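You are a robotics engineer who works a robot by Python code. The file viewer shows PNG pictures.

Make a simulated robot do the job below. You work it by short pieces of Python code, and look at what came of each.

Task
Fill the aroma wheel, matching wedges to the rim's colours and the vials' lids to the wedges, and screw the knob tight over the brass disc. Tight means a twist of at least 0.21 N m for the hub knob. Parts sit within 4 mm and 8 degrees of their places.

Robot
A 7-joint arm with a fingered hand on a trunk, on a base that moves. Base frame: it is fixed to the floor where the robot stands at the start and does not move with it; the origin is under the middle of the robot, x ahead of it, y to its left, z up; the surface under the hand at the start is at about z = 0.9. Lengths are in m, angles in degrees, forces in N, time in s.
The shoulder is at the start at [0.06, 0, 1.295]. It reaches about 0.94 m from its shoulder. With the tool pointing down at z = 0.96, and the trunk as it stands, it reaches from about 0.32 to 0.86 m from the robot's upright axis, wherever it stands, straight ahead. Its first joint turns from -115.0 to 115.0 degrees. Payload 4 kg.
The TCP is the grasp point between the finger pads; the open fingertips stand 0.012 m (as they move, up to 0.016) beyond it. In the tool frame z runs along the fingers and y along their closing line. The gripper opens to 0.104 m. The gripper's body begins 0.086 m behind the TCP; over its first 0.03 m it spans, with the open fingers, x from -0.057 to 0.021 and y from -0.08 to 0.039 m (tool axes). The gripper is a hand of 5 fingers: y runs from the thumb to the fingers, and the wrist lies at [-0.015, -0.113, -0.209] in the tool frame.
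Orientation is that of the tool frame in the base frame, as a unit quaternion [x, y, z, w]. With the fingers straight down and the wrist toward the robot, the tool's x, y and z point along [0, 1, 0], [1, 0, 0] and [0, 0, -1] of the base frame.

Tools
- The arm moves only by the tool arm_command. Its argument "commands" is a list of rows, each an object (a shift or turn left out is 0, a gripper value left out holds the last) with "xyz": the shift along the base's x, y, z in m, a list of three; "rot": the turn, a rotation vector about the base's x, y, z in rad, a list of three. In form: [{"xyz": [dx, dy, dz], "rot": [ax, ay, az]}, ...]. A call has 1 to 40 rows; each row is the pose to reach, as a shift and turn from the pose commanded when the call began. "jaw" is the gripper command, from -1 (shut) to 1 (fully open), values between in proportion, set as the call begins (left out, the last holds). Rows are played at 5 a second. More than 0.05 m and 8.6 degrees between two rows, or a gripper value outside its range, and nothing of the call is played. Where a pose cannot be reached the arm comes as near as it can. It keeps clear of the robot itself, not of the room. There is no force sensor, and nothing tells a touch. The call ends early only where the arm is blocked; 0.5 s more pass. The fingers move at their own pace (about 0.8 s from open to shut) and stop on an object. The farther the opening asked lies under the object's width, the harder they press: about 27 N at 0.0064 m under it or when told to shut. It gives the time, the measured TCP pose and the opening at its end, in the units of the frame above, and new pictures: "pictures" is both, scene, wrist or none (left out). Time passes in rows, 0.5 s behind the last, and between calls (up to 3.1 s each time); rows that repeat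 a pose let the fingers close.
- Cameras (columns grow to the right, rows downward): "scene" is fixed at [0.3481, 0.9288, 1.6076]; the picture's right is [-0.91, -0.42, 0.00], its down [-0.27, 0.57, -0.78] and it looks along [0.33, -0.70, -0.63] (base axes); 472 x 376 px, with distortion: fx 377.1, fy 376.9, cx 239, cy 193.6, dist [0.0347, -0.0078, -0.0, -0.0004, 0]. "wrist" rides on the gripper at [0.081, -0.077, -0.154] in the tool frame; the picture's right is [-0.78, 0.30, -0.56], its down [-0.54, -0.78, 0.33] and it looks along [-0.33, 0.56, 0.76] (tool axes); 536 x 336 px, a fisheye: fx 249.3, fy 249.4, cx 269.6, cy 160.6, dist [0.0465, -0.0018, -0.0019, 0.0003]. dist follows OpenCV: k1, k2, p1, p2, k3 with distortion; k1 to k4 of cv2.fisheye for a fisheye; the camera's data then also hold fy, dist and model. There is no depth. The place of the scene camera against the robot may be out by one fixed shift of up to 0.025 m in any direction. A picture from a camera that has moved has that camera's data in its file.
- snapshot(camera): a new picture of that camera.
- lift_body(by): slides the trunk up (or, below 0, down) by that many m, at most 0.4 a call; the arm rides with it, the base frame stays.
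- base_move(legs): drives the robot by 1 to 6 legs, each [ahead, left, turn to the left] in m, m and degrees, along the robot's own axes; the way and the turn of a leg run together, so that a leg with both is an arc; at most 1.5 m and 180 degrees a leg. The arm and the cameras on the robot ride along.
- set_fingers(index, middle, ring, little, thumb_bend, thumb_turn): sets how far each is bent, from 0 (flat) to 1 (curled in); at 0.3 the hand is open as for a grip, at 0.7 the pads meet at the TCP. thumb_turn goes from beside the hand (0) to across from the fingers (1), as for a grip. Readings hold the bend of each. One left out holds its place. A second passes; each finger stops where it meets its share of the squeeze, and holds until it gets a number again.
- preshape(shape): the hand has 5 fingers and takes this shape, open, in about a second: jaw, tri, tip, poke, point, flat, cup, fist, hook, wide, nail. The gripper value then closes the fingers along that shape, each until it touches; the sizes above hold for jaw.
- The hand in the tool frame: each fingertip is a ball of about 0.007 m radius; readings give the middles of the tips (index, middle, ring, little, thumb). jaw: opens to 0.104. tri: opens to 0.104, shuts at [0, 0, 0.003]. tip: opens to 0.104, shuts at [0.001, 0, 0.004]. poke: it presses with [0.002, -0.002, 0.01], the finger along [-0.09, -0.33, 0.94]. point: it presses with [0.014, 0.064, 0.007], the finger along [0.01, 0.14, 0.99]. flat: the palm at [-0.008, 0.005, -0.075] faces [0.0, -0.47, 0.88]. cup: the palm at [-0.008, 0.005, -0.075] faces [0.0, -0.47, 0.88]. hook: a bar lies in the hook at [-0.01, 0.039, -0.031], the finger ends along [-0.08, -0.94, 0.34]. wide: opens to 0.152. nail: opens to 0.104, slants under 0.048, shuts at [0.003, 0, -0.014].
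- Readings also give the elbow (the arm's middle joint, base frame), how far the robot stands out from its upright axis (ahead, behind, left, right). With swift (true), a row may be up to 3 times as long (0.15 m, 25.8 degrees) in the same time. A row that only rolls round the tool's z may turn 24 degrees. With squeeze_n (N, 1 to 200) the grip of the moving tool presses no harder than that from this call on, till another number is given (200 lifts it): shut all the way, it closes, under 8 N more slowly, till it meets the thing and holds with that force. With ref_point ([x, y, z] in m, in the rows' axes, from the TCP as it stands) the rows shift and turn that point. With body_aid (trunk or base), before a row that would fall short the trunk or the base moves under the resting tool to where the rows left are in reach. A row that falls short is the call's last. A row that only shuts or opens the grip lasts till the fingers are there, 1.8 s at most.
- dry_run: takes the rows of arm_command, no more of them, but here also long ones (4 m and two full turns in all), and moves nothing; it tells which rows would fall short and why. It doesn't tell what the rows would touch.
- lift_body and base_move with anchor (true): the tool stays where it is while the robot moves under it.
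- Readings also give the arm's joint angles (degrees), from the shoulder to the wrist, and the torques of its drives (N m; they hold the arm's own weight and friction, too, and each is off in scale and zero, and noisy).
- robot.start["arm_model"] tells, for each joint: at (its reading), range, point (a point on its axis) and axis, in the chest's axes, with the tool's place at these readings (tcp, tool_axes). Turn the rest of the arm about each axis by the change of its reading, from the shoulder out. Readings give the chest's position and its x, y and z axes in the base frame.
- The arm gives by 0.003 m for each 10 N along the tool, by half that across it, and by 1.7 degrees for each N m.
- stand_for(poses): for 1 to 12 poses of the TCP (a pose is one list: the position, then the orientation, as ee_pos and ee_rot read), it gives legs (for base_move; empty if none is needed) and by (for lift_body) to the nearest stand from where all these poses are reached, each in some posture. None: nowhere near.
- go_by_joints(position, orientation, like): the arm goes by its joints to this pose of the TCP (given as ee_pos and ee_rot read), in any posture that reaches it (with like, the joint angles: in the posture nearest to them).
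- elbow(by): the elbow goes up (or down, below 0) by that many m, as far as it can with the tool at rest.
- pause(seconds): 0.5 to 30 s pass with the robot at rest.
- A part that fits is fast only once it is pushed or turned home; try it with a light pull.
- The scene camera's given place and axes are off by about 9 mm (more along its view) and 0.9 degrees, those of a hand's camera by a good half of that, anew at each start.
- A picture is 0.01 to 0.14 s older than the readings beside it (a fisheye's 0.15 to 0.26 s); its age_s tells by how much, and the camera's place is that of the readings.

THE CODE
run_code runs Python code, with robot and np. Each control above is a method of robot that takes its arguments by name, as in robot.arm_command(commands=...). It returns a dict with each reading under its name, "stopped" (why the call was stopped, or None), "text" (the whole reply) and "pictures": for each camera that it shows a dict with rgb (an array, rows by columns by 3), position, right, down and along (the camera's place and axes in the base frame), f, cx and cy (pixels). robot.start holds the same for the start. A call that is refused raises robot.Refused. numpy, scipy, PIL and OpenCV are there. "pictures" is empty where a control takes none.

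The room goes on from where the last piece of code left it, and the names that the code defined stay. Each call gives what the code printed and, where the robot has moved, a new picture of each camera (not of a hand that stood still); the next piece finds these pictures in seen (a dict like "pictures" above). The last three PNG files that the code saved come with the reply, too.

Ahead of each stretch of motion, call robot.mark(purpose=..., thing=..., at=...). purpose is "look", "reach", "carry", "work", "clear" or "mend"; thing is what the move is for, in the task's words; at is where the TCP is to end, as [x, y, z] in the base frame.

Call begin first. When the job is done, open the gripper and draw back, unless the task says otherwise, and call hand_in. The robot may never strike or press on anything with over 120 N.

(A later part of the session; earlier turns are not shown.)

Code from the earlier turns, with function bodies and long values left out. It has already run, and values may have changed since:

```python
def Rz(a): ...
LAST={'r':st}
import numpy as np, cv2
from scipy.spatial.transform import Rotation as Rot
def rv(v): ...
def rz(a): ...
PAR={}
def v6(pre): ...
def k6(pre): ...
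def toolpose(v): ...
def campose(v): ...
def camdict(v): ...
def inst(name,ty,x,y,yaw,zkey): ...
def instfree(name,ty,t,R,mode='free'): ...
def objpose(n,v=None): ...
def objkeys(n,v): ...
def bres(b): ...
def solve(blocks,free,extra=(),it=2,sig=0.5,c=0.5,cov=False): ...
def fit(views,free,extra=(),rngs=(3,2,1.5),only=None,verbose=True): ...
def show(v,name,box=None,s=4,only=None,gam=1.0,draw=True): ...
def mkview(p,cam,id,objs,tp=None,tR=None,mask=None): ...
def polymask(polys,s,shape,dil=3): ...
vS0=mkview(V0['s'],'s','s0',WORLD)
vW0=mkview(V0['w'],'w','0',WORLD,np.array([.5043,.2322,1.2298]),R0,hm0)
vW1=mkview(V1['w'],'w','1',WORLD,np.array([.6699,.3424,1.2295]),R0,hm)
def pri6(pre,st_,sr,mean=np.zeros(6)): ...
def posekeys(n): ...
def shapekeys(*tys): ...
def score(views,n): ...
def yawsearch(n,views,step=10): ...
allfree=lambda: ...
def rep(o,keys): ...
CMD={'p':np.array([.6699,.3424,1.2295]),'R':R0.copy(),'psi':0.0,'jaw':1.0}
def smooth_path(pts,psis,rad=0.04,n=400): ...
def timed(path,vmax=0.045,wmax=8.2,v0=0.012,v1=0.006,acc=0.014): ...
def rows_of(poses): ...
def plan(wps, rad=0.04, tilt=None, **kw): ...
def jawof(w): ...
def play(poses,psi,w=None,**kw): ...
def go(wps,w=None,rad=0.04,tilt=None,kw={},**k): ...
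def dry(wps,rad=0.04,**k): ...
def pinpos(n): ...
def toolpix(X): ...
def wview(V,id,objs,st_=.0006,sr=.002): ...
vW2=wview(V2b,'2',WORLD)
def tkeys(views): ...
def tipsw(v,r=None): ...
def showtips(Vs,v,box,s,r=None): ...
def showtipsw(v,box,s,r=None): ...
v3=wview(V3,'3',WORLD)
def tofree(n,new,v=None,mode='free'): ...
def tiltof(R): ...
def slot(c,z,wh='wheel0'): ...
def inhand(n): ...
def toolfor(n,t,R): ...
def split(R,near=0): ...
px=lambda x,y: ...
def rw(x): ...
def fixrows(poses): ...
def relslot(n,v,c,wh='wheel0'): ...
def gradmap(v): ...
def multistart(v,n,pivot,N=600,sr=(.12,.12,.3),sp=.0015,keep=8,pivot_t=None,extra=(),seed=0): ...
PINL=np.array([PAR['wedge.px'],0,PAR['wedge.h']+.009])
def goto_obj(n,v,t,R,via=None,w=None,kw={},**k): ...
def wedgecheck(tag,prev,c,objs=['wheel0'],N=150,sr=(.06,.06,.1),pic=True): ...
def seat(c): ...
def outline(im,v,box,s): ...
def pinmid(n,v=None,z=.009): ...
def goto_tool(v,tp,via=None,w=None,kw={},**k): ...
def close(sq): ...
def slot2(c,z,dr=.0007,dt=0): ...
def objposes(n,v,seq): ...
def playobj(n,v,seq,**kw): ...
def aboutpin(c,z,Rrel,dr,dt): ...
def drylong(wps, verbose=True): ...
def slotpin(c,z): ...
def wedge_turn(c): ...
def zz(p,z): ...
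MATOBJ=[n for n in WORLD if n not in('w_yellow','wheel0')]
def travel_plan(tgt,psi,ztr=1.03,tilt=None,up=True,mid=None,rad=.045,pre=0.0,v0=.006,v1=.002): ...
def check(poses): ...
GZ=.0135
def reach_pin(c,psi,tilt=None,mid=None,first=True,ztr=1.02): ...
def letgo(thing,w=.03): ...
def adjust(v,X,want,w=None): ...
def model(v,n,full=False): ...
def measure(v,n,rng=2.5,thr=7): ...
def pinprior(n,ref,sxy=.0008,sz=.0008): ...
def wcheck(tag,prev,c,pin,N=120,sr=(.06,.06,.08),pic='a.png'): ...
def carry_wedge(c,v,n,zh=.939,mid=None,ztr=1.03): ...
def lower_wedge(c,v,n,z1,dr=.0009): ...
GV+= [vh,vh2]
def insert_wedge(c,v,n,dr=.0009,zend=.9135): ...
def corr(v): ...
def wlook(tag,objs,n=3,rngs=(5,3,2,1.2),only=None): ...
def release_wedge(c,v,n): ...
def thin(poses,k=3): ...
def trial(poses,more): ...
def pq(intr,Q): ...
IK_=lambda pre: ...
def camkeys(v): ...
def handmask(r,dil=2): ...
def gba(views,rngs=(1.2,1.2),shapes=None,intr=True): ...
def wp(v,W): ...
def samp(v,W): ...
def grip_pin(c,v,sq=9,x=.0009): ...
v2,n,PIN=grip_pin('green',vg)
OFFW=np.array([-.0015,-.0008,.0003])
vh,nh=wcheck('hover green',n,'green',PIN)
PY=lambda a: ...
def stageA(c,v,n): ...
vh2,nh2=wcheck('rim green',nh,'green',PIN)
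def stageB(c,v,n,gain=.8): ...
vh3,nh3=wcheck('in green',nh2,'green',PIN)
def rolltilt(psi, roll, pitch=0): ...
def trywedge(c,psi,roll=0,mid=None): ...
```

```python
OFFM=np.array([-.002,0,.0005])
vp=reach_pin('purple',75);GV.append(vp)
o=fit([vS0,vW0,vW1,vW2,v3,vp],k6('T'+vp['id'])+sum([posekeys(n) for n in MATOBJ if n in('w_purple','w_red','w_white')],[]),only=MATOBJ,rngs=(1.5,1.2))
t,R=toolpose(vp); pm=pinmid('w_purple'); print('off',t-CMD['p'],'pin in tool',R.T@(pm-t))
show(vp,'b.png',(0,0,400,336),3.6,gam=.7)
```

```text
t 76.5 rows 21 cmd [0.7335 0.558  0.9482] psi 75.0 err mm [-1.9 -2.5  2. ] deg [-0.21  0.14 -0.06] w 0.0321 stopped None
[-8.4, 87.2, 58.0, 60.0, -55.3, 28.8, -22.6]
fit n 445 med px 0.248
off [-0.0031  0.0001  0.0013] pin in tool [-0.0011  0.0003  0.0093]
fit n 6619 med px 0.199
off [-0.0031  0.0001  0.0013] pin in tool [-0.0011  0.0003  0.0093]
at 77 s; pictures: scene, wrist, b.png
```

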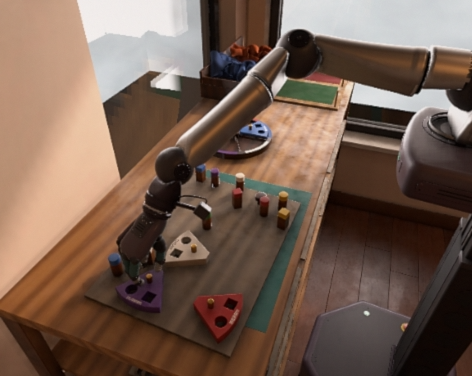

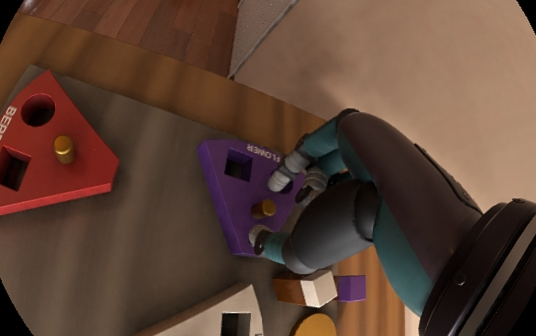

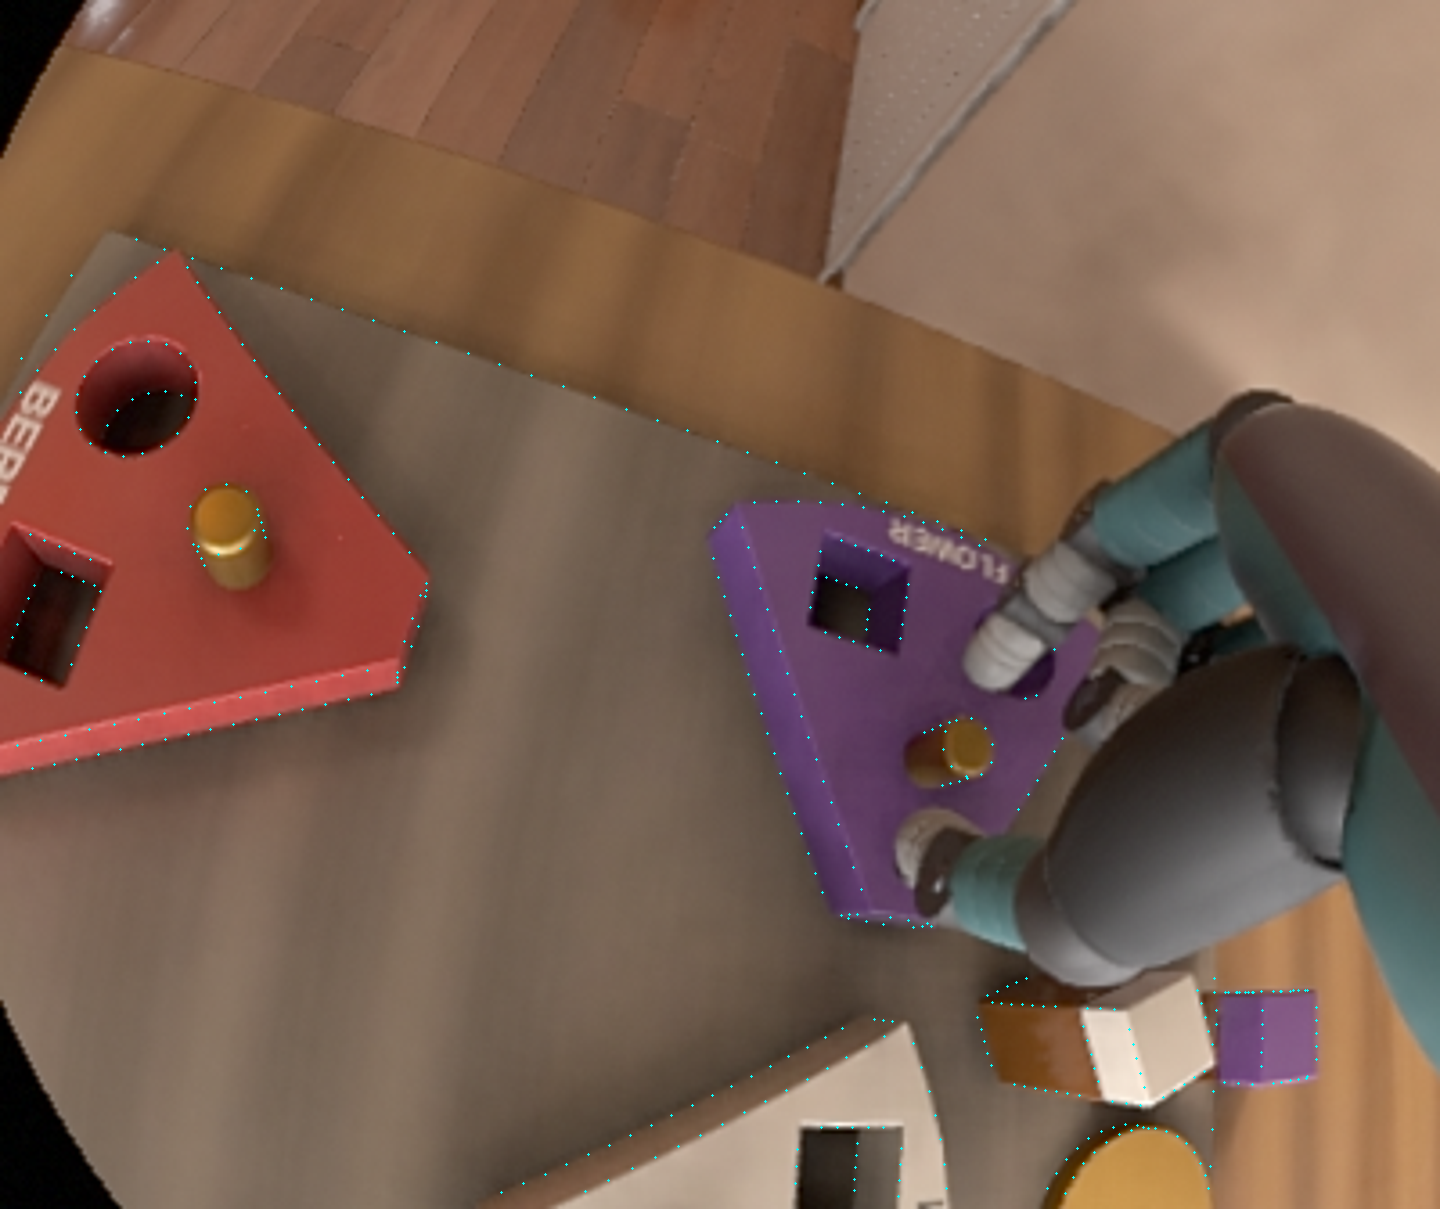

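```python
def carry_wedge(c,v,n,zh=.944,mid=None,ztr=1.03):
    tt,Rt=toolfor(n,*aboutpin(c,zh,PY(6),.003,0)); psi,tl=split(Rt,CMD['psi']+wedge_turn(c)[1])
    robot.mark(purpose='carry',thing=c+' wedge',at=slotpin(c,.949).tolist())
    poses=travel_plan(tt-OFFW,psi,ztr,tl,mid=mid,v0=.008,rad=.04); assert check(poses)
    r=play(poses,psi);print(r['joint angles'])
v2,n,PIN=grip_pin('purple',vp,x=.0005)
OFFW=np.array([-.002,-.0015,.0005])
carry_wedge('purple',v2,n)
vh,nh=wcheck('hover purple',n,'purple',PIN)
```

```text
t 77.3 rows 2 cmd [0.7352 0.5581 0.9436] psi 75.0 err mm [-1.1 -2.6  0.1] deg [-0.21  0.14 -0.06] w 0.0321 stopped None
t 79.3 rows 1 cmd [0.7352 0.5581 0.9436] psi 75.0 err mm [-1.1 -2.7 -0. ] deg [-0.21  0.14 -0.06] w 0.009 stopped None
[0.0012, 0.0084, 0.0041] [-0.0009, -0.0128, 0.002]
fit n 316 med px 0.268
fit n 93 med px 0.296
pin in tool [ 0.0006 -0.0019  0.004 ] turned -0.10589653947046877 off [-0.0032 -0.001   0.0008]
t 84.6 rows 20 cmd [ 0.8387 -0.0323  0.9763] psi 81.5 err mm [-1.6 -1.5  1.6] deg [-0.24  0.13 -0.08] w 0.0083 stopped None
[38.1, 98.3, 79.4, 27.2, -41.7, 83.6, -98.8]
fit n 356 med px 0.241
scores [np.float64(61.3), np.float64(61.3), np.float64(61.2), np.float64(61.2)]
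fit n 436 med px 0.228
pin-base offset mm (radial,tang) [1.3 0.8] z 0.9438 tilt,yaw (array([0.9224, 0.6968]), np.float64(-2.5466363454099494)) corner z [0.9444 0.9441 0.9441 0.9424]
tool-cmd [-0.0029  0.      0.0013] pin in tool [ 0.0002 -0.0018  0.0048] tips [0.001, 0.0099, 0.0045] [-0.0004, -0.0134, 0.0034]
at 85 s; pictures: scene, wrist, a.png
```

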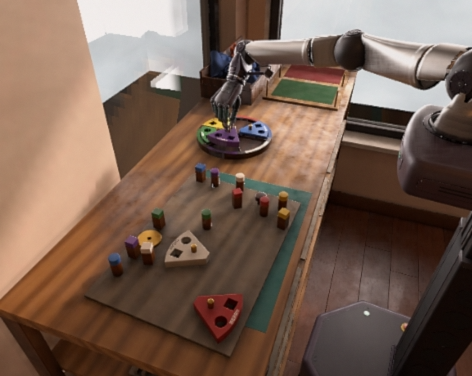

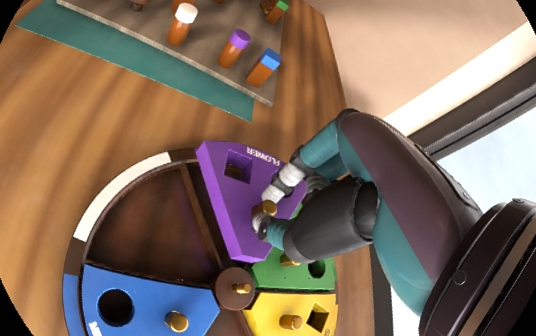

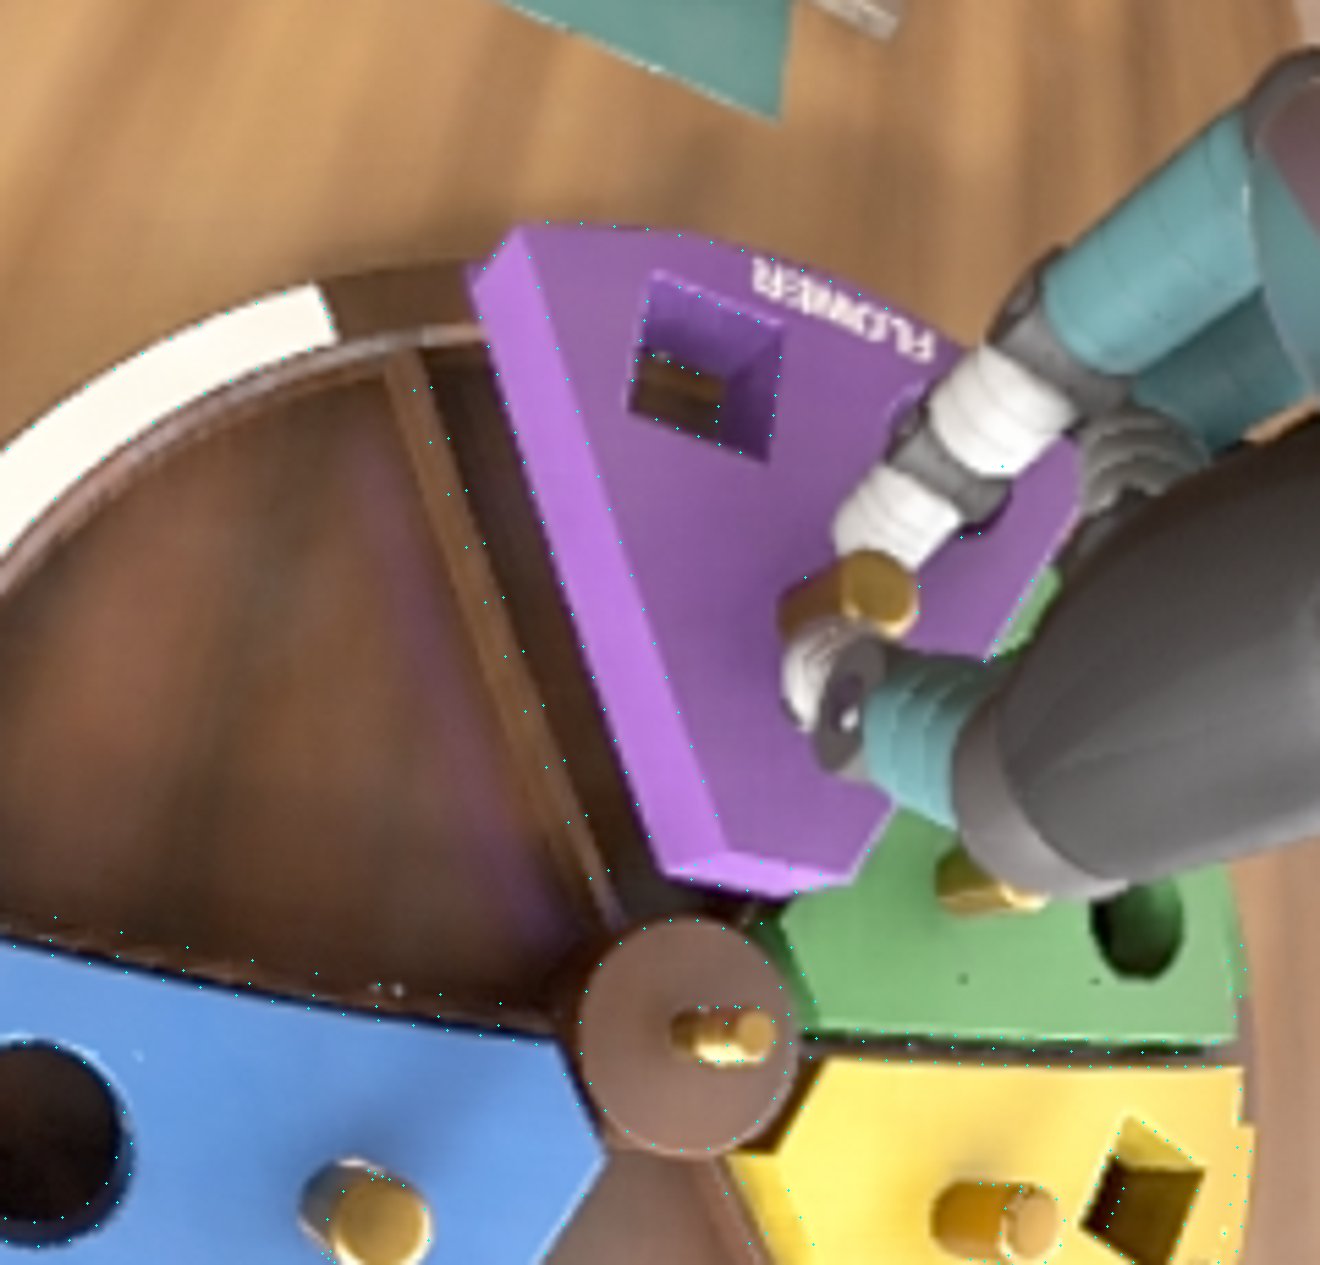

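```python
def seqA(c,v,n,a=6):
    t,R=objpose(n,v); z0=(t+R@[PAR['wedge.px'],0,0])[2]; ts,Rs=slot(c,0); w=Rot.from_matrix(Rs.T@R).as_rotvec(); y=rz(w[2]*.15)
    return [aboutpin(c,z0-.004,rv(w*[.3,.3,.3])@PY(a*.7),.0025,0),aboutpin(c,.934,y@PY(a),.003,0),aboutpin(c,.9325,y@PY(a),.003,0)]
def seqB(c,v,n,a=6,gain=.85):
    t,R=objpose(n,v); ts,Rs=slot(c,0); yaw=np.radians(tiltof(Rs.T@R)[1])*(1-gain)
    return [aboutpin(c,z+(6-a)*.0004*f,rz(yaw)@PY(a*f),dr,0) for z,f,dr in[(.9300,1,.0032),(.9258,1,.0028),(.9235,.92,.001),(.9203,.5,.0007),(.9168,.08,.0008),(.9148,0,.0009)]]
for a in(6,5,4):
    print(a,check(fixrows(objposes(nh,vh,seqA('purple',vh,nh,a)+seqB('purple',vh,nh,a)))))
```

```text
9 would fall short: row 5, 6 (row 5: joint 4 at its end (1 is at the shoulder); short by 0.006 m and 0.0 degrees; another posture of the arm reaches the last pose; with body_aid the robot looks for a place from which the rows are in reach)
6 False
5 True
4 True
at 85 s; pictures: scene, wrist
```

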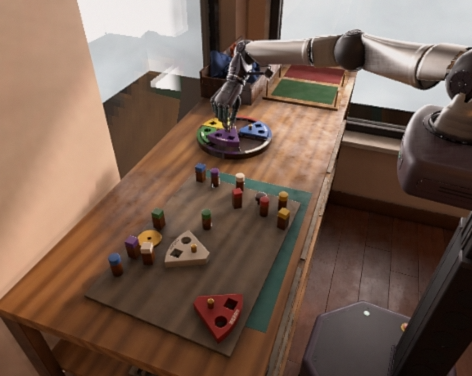

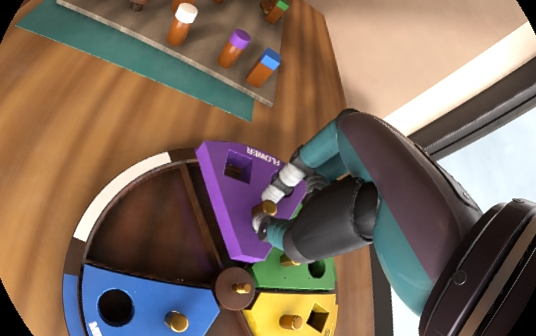

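```python
playobj(nh,vh,seqA('purple',vh,nh,4));print(LAST['r']['joint angles'])
vh2,nh2=wcheck('rim purple',nh,'purple',PIN)
```

```text
t 85.9 rows 3 cmd [ 0.839  -0.0334  0.9651] psi 83.7 err mm [-1.  -2.3  1.7] deg [-0.21  0.09 -0.13] w 0.0083 stopped None
[31.7, 101.4, 81.6, 11.9, -38.8, 91.6, -107.3]
fit n 335 med px 0.244
scores [np.float64(53.1), np.float64(53.0), np.float64(53.0), np.float64(52.6)]
fit n 416 med px 0.239
pin-base offset mm (radial,tang) [ 2.7 -1.9] z 0.9332 tilt,yaw (array([-0.2251, -4.7579]), np.float64(-0.18023810335684043)) corner z [0.9302 0.9303 0.9367 0.9371]
tool-cmd [-0.0011  0.0003  0.0015] pin in tool [ 0.     -0.0024  0.0043] tips [0.001, 0.0099, 0.0045] [0.0006, -0.0132, 0.0033]
at 86 s; pictures: scene, wrist, a.png
```

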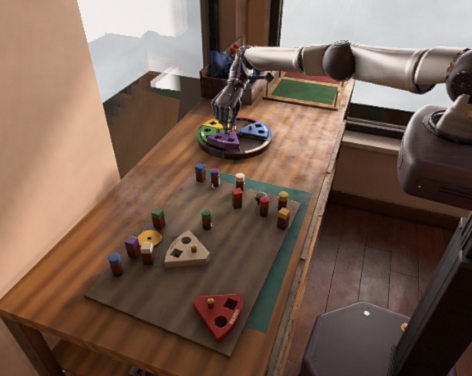

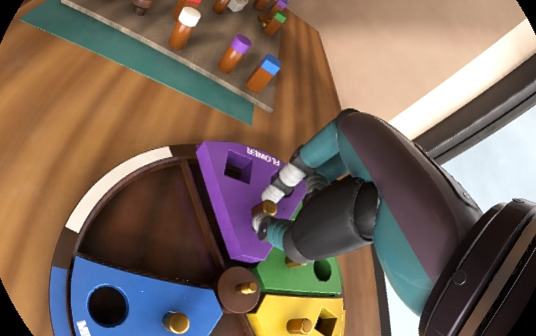

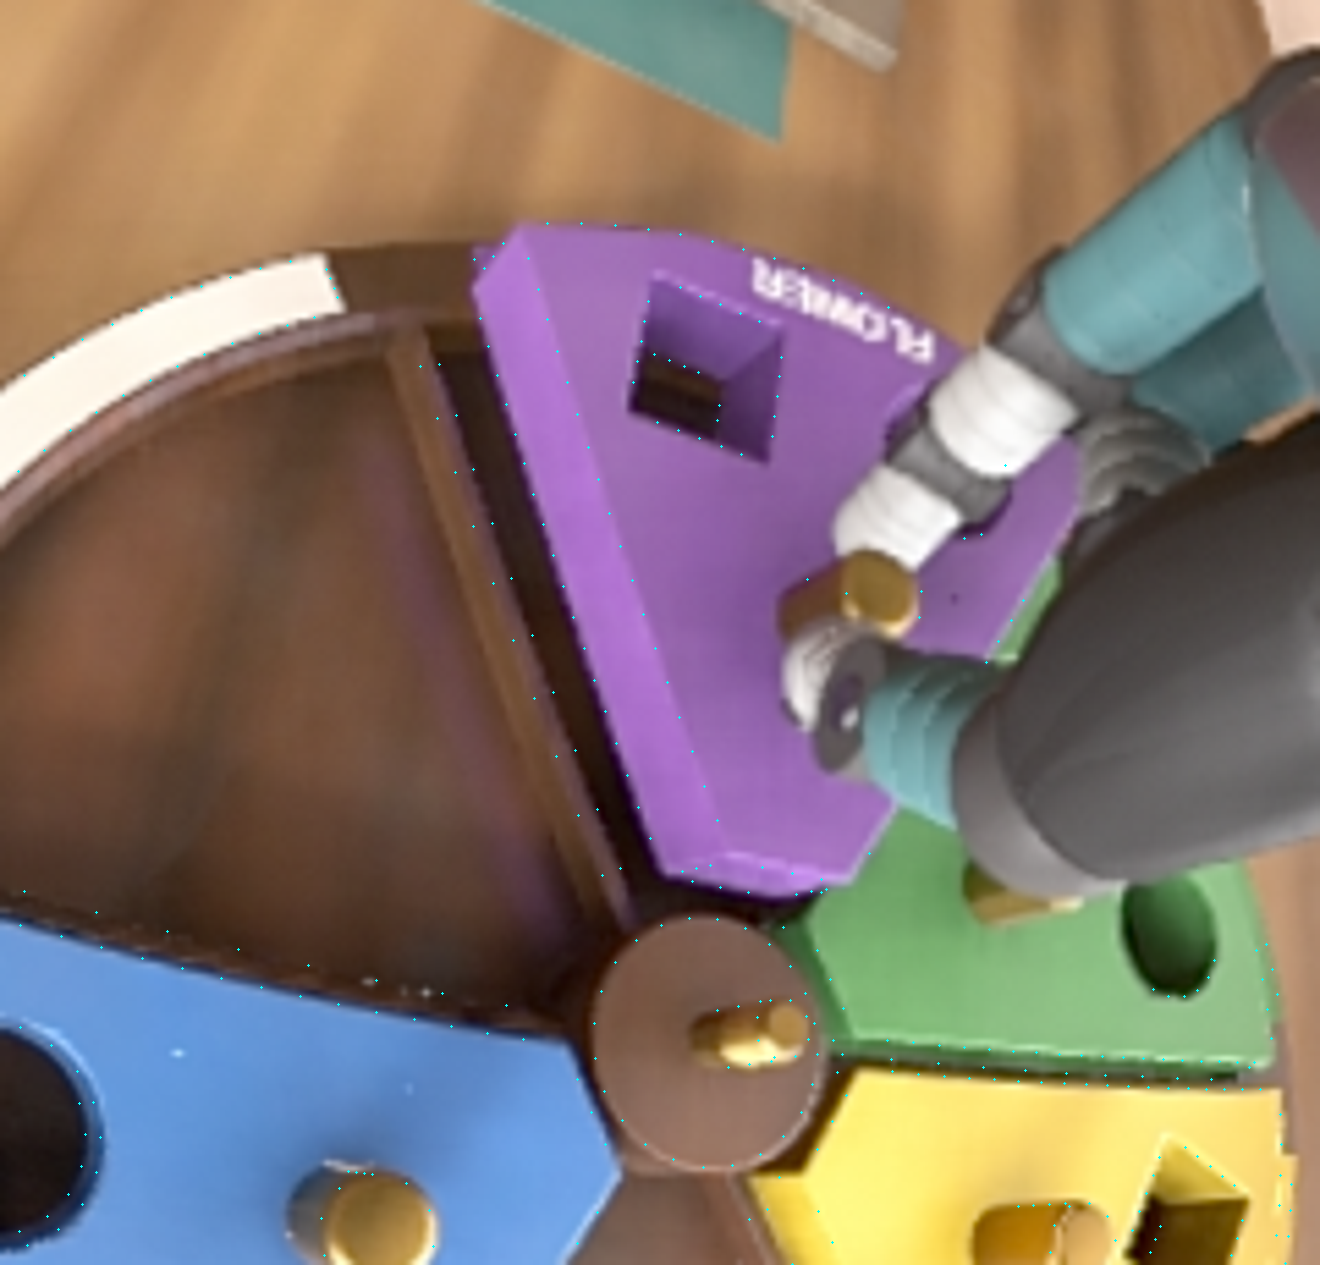

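```python
P=fixrows(objposes(nh2,vh2,seqB('purple',vh2,nh2,4.5)));assert check(P)
r=playobj(nh2,vh2,seqB('purple',vh2,nh2,4.5));print(r['joint torques'])
vh3,nh3=wcheck('in purple',nh2,'purple',PIN)
```

```text
t 87.3 rows 6 cmd [ 0.8371 -0.0326  0.9466] psi 83.9 err mm [-2.3 -2.3  2.5] deg [0.06 0.24 0.07] w 0.0082 stopped None
[-0.12, -26.39, 3.07, -1.19, 0.59, 0.2, 0.11]
fit n 347 med px 0.246
scores [np.float64(42.4), np.float64(42.4), np.float64(34.3), np.float64(32.4)]
fit n 393 med px 0.208
pin-base offset mm (radial,tang) [0.8 0.5] z 0.9161 tilt,yaw (array([-1.6439, -1.0412]), np.float64(-0.16188414406367035)) corner z [0.9152 0.9157 0.9153 0.9185]
tool-cmd [-0.0019 -0.0005  0.0029] pin in tool [ 0.0004 -0.0025  0.0044] tips [0.0004, 0.0091, 0.0049] [0.0006, -0.0132, 0.0033]
at 87 s; pictures: scene, wrist, a.png
```

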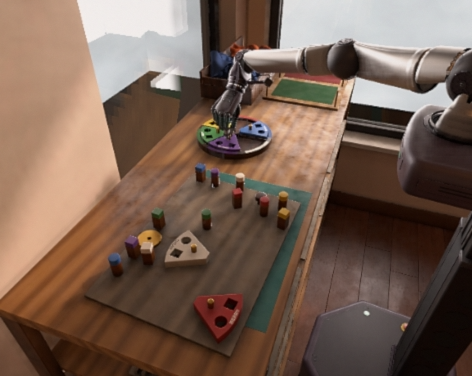

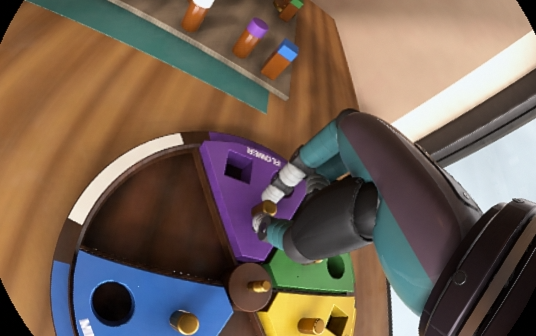

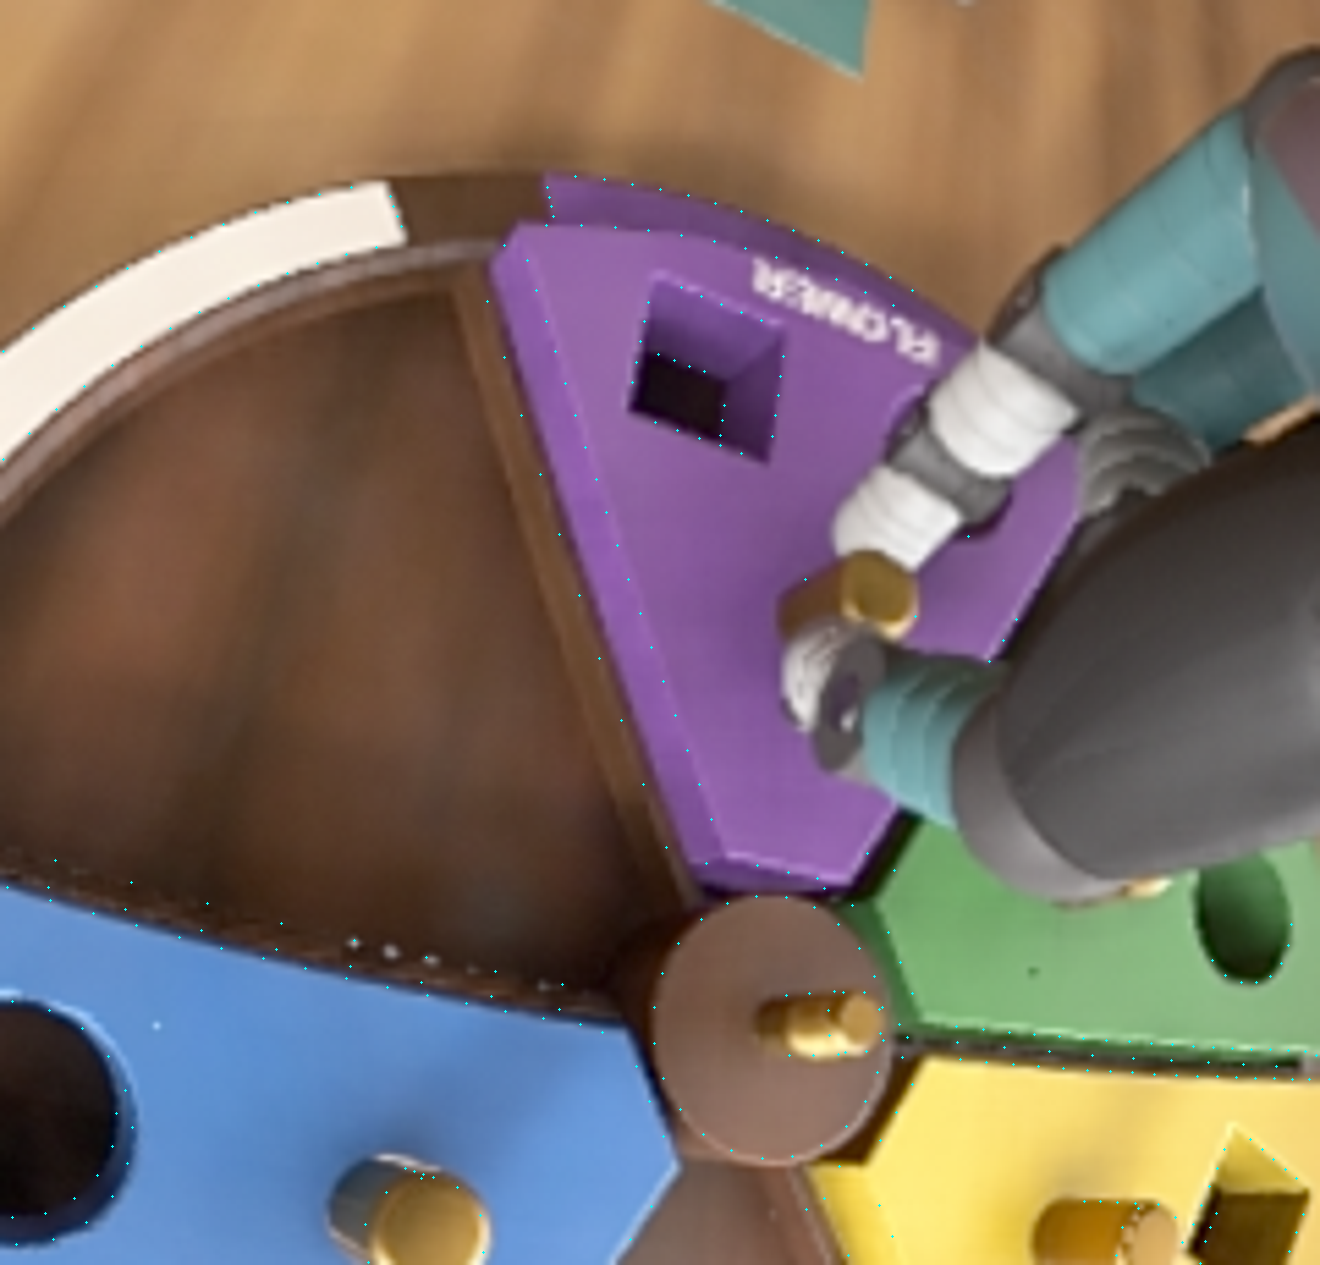

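```python
def letgo(thing,w=.027):
    robot.mark(purpose='clear',thing=thing,at=CMD['p'].tolist()); return play([(CMD['p'],CMD['R'])],CMD['psi'],w=w)
va4=release_wedge('purple',vh3,nh3)
show(va4,'a.png',(110,100,350,330),5.5,gam=.7)
def trywedge(c,psi,roll=0,mid=None,pitch=12):
    th,d=wedge_turn(c); pk=pinpos('w_'+c)+[0,0,GZ];pl=slotpin(c,.947); s2=psi+d
    _,Rs=slot(c,0); tp=Rs@[0,-np.radians(pitch),0]
    more=[(zz(pk,1.03),psi,rolltilt(psi,roll)),(zz(pl,1.03),s2,rolltilt(s2,roll)),(zz(pl,.97),s2,rolltilt(s2,roll)),(zz(pl,.955),s2+4,rolltilt(s2,roll)+tp),(pl,s2-4,rolltilt(s2,roll))]
    print(c,psi,roll,'off-radial %.0f'%((psi-th+90)%180-90),end=' ');return trial(travel_plan(pk,psi,1.02,rolltilt(psi,roll),mid=mid),more)
for a in [('red',0,20),('red',-15,15),('red',-20,10),('red',180,0),('red',180,-8),('white',-20,20),('white',-30,15),('white',165,0),('white',172,0),('white',182,0)]: trywedge(*a)
```

```text
t 88.7 rows 1 cmd [ 0.8371 -0.0326  0.9466] psi 83.9 err mm [-1.  -1.8  0.3] deg [0.06 0.24 0.07] w 0.0302 stopped None
fit n 357 med px 0.268
fit n 86 med px 0.242
pin-base offset mm (radial,tang) [0.3 1. ] z 0.9157 tilt,yaw (array([0.3834, 0.4589]), np.float64(0.6028257815103529)) corner z [0.9161 0.9159 0.9157 0.915 ]
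fit n 85 med px 0.216
pin-base offset mm (radial,tang) [0.5 0.9] z 0.9156 tilt,yaw (array([-0.,  0.]), np.float64(0.7341200618487214)) corner z [0.9156 0.9156 0.9156 0.9156]
red 0 20 off-radial 0 21 19 every row is in reach
red -15 15 off-radial -15 21 19 every row is in reach
red -20 10 off-radial -20 21 19 every row is in reach
red 180 0 off-radial 0 21 19 would fall short: row 14, 15, 16 (row 14: joint 6, 7 at its end (1 is at the shoulder); short by 0.013 m and 2.0 degrees; another posture of the arm reaches the last pose; with body_aid the robot look
red 180 -8 off-radial 0 21 19 would fall short: row 15, 16 (row 15: joint 6, 7 at its end (1 is at the shoulder); short by 0.17 m and 22.0 degrees; another posture of the arm reaches the last pose; with body_aid the robot looks fo
white -20 20 off-radial -22 19 21 would fall short: row 20, 21 (row 20: joint 4 at its end (1 is at the shoulder); short by 0.009 m and 8.0 degrees; another posture of the arm reaches the last pose; with body_aid the robot looks for a
white -30 15 off-radial -32 20 21 would fall short: row 20 (row 20: joint 4 at its end (1 is at the shoulder); short by 0.007 m and 5.0 degrees; another posture of the arm reaches the last pose; with body_aid the robot looks for a pla
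white 165 0 off-radial -17 18 20 would fall short: row 13, 14, 15 (row 13: joint 6, 7 at its end (1 is at the shoulder); short by 0.028 m and 8.0 degrees; another posture of the arm reaches the last pose; with body_aid the robot look
white 172 0 off-radial -10 18 20 would fall short: row 13, 14, 15 (row 13: joint 6, 7 at its end (1 is at the shoulder); short by 0.048 m and 14.0 degrees; another posture of the arm reaches the last pose; with body_aid the robot loo
white 182 0 off-radial 0 18 20 would fall short: row 13, 14 (row 13: joint 6, 7 at its end (1 is at the shoulder); short by 0.074 m and 22.0 degrees; another posture of the arm reaches the last pose; with body_aid the robot looks f
at 89 s; pictures: scene, wrist, a.png
```

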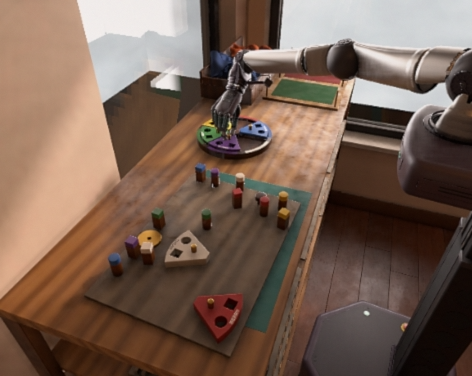

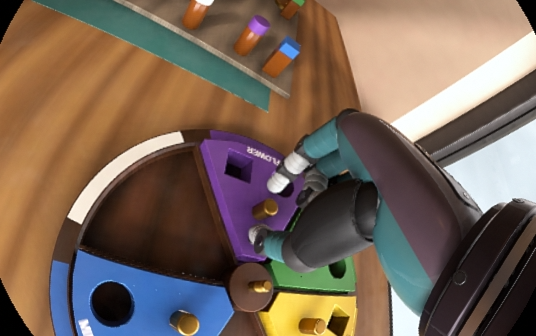

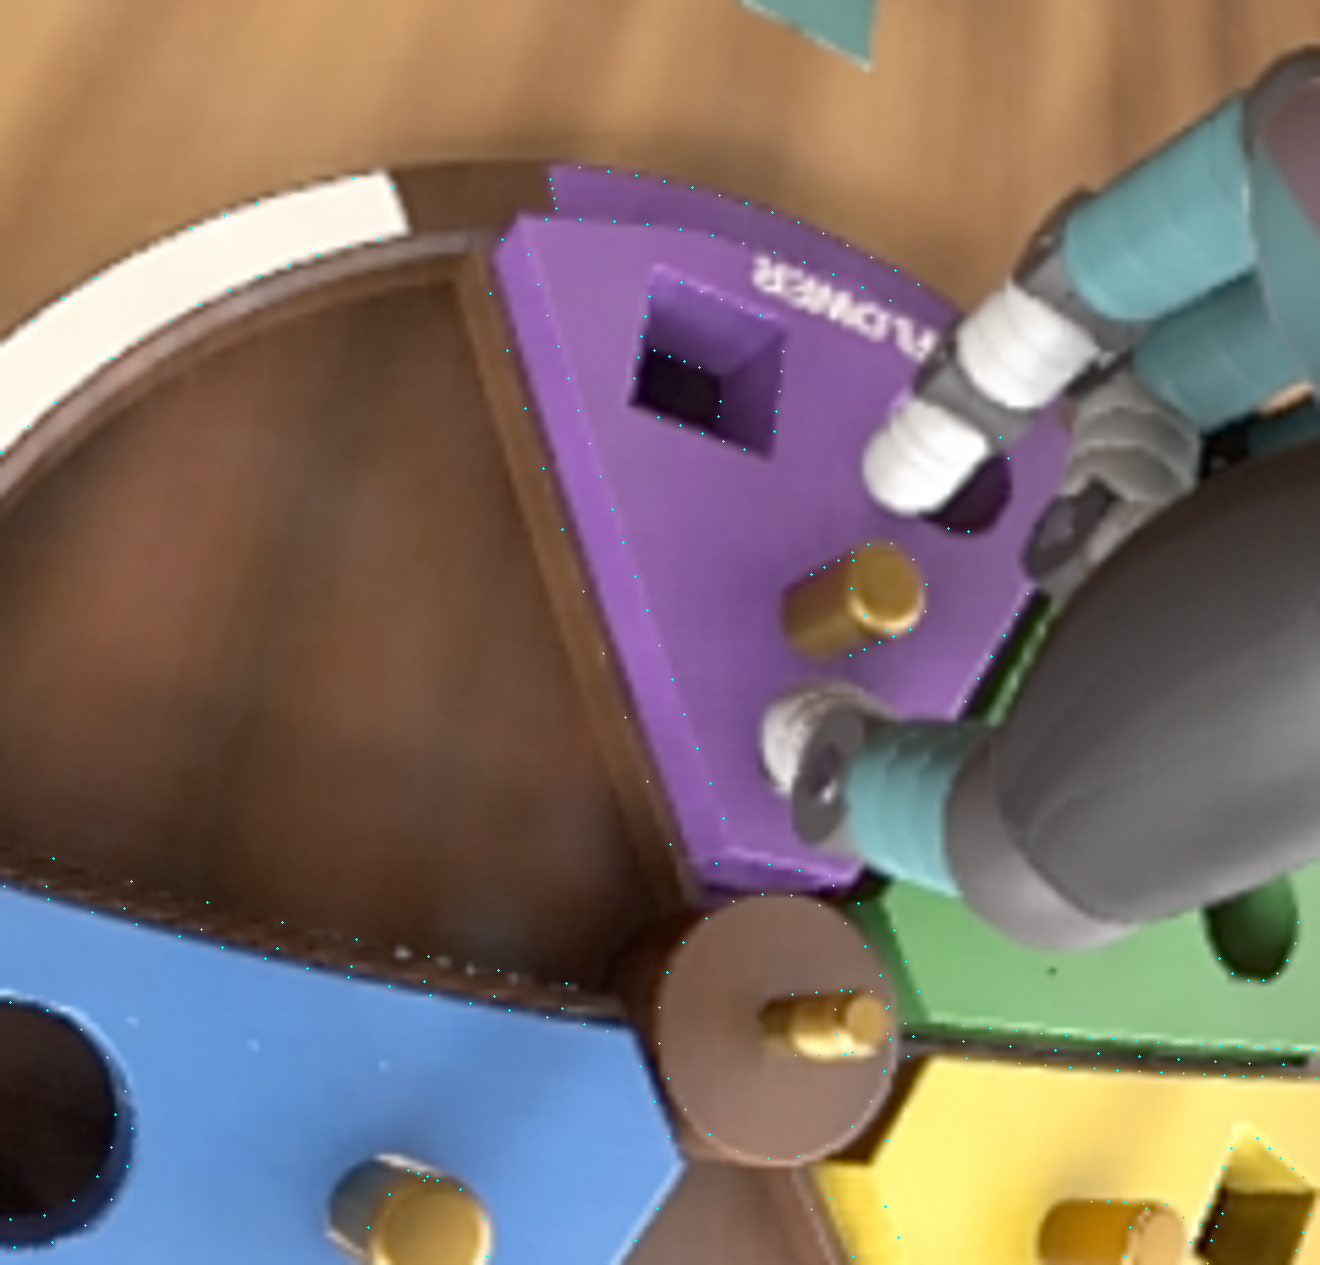

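```python
OFFM=np.array([-.002,-.0005,.0008])
vr_=reach_pin('red',-15,tilt=rolltilt(-15,15));GV.append(vr_)
show(vr_,'b.png',(0,0,400,336),3.6,gam=.7)
```

```text
t 94.5 rows 21 cmd [0.5864 0.5574 0.9479] psi -15.0 err mm [-2.3 -1.1  0.4] deg [-0.15  0.08 -0.09] w 0.0318 stopped None
[-93.5, 91.7, -65.7, 64.9, 37.5, 56.4, 61.4]
fit n 533 med px 0.220
off [-0.0044 -0.0015  0.0005] pin in tool [0.0036 0.0021 0.0075]
at 95 s; pictures: scene, wrist, b.png
```

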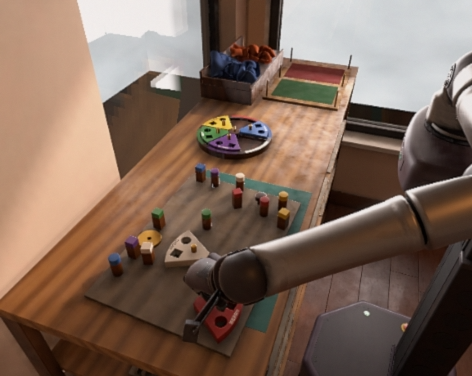

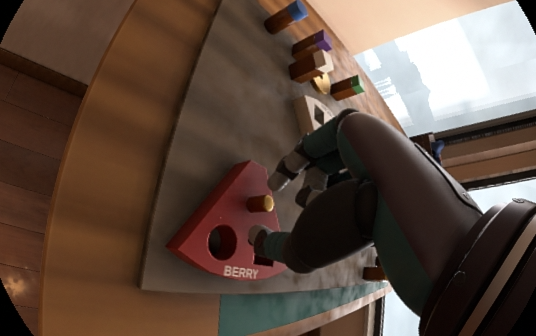

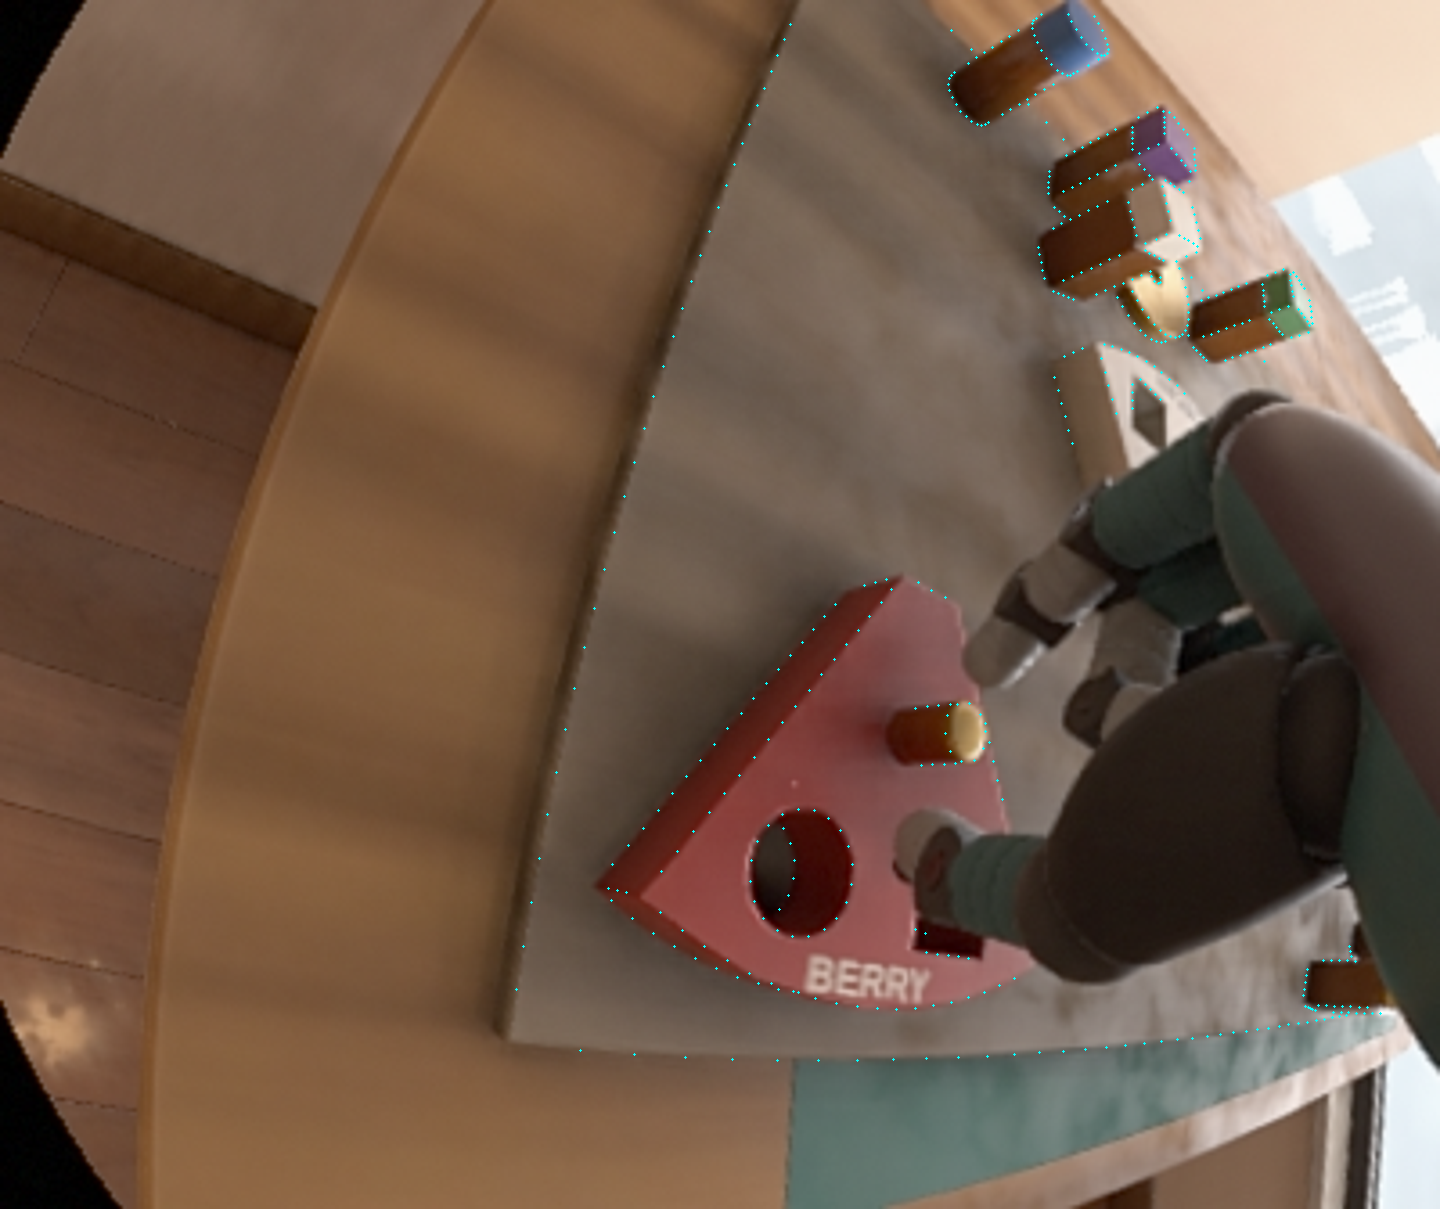

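```python
def grip_pin(c,v,sq=9,x=.0006):
    pm=pinmid('w_'+c); adjust(v,pm,[x,-.0012,.0047]); close(sq)
    MATOBJ.remove('w_'+c)
    v2=wlook('grip '+c,MATOBJ); n='h'+v2['id']; m='g_'+c
    inst(m,'wedge',PAR['w_'+c+'.x'],PAR['w_'+c+'.y'],PAR['w_'+c+'.c'],['zmat']);v2['objs'].append(m);fit([v2],posekeys(m),only=[m],rngs=(3,2,1.2))
    tofree(m,n,v2,'hand'); th,Rh=inhand(n); pin=th+Rh@PINL
    print('pin in tool',pin,'turned',np.degrees(PAR[m+'.c']-PAR['w_'+c+'.c']),'off',corr(v2)[0]); return v2,n,pin
v2,n,PIN=grip_pin('red',vr_)
show(v2,'b.png',(140,130,340,320),6,gam=.7)
assert abs(PIN[0]-.0006)<.002
OFFW=np.array([-.002,-.001,.001])
carry_wedge('red',v2,n,.946)
vh,nh=wcheck('hover red',n,'red',PIN)
```

```text
t 95.2 rows 2 cmd [0.5901 0.5587 0.9444] psi -15.0 err mm [-3.  -1.8  1.4] deg [-0.07  0.16 -0.03] w 0.0318 stopped None
t 97.3 rows 1 cmd [0.5901 0.5587 0.9444] psi -15.0 err mm [-2.9 -1.9  1. ] deg [-0.15  0.08 -0.09] w 0.0105 stopped None
[0.001, 0.0081, 0.0034] [-0.0005, -0.0137, 0.0023]
fit n 409 med px 0.177
fit n 107 med px 0.281
pin in tool [ 0.0016 -0.0017  0.0045] turned 0.5400759674988657 off [-0.0043 -0.0026  0.0007]
t 103.4 rows 23 cmd [ 0.8497 -0.1425  0.9783] psi 81.4 err mm [-0.5 -2.8  2.8] deg [-0.14 -0.04 -0.21] w 0.0101 stopped None
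[49.0, 91.9, 67.9, 38.3, -38.0, 65.8, -111.5]
fit n 533 med px 0.206
scores [np.float64(65.9), np.float64(65.9), np.float64(65.9), np.float64(65.9)]
fit n 620 med px 0.185
pin-base offset mm (radial,tang) [ 4.  -1.1] z 0.9474 tilt,yaw (array([-1.6276, -4.4581]), np.float64(-2.2456188540020268)) corner z [0.9443 0.9448 0.9495 0.9522]
tool-cmd [-0.0013 -0.0027  0.0026] pin in tool [ 0.0024 -0.0019  0.0045] tips [0.001, 0.0081, 0.0034] [0.0009, -0.0129, 0.003]
at 103 s; pictures: scene, wrist, b.png, a.png
```

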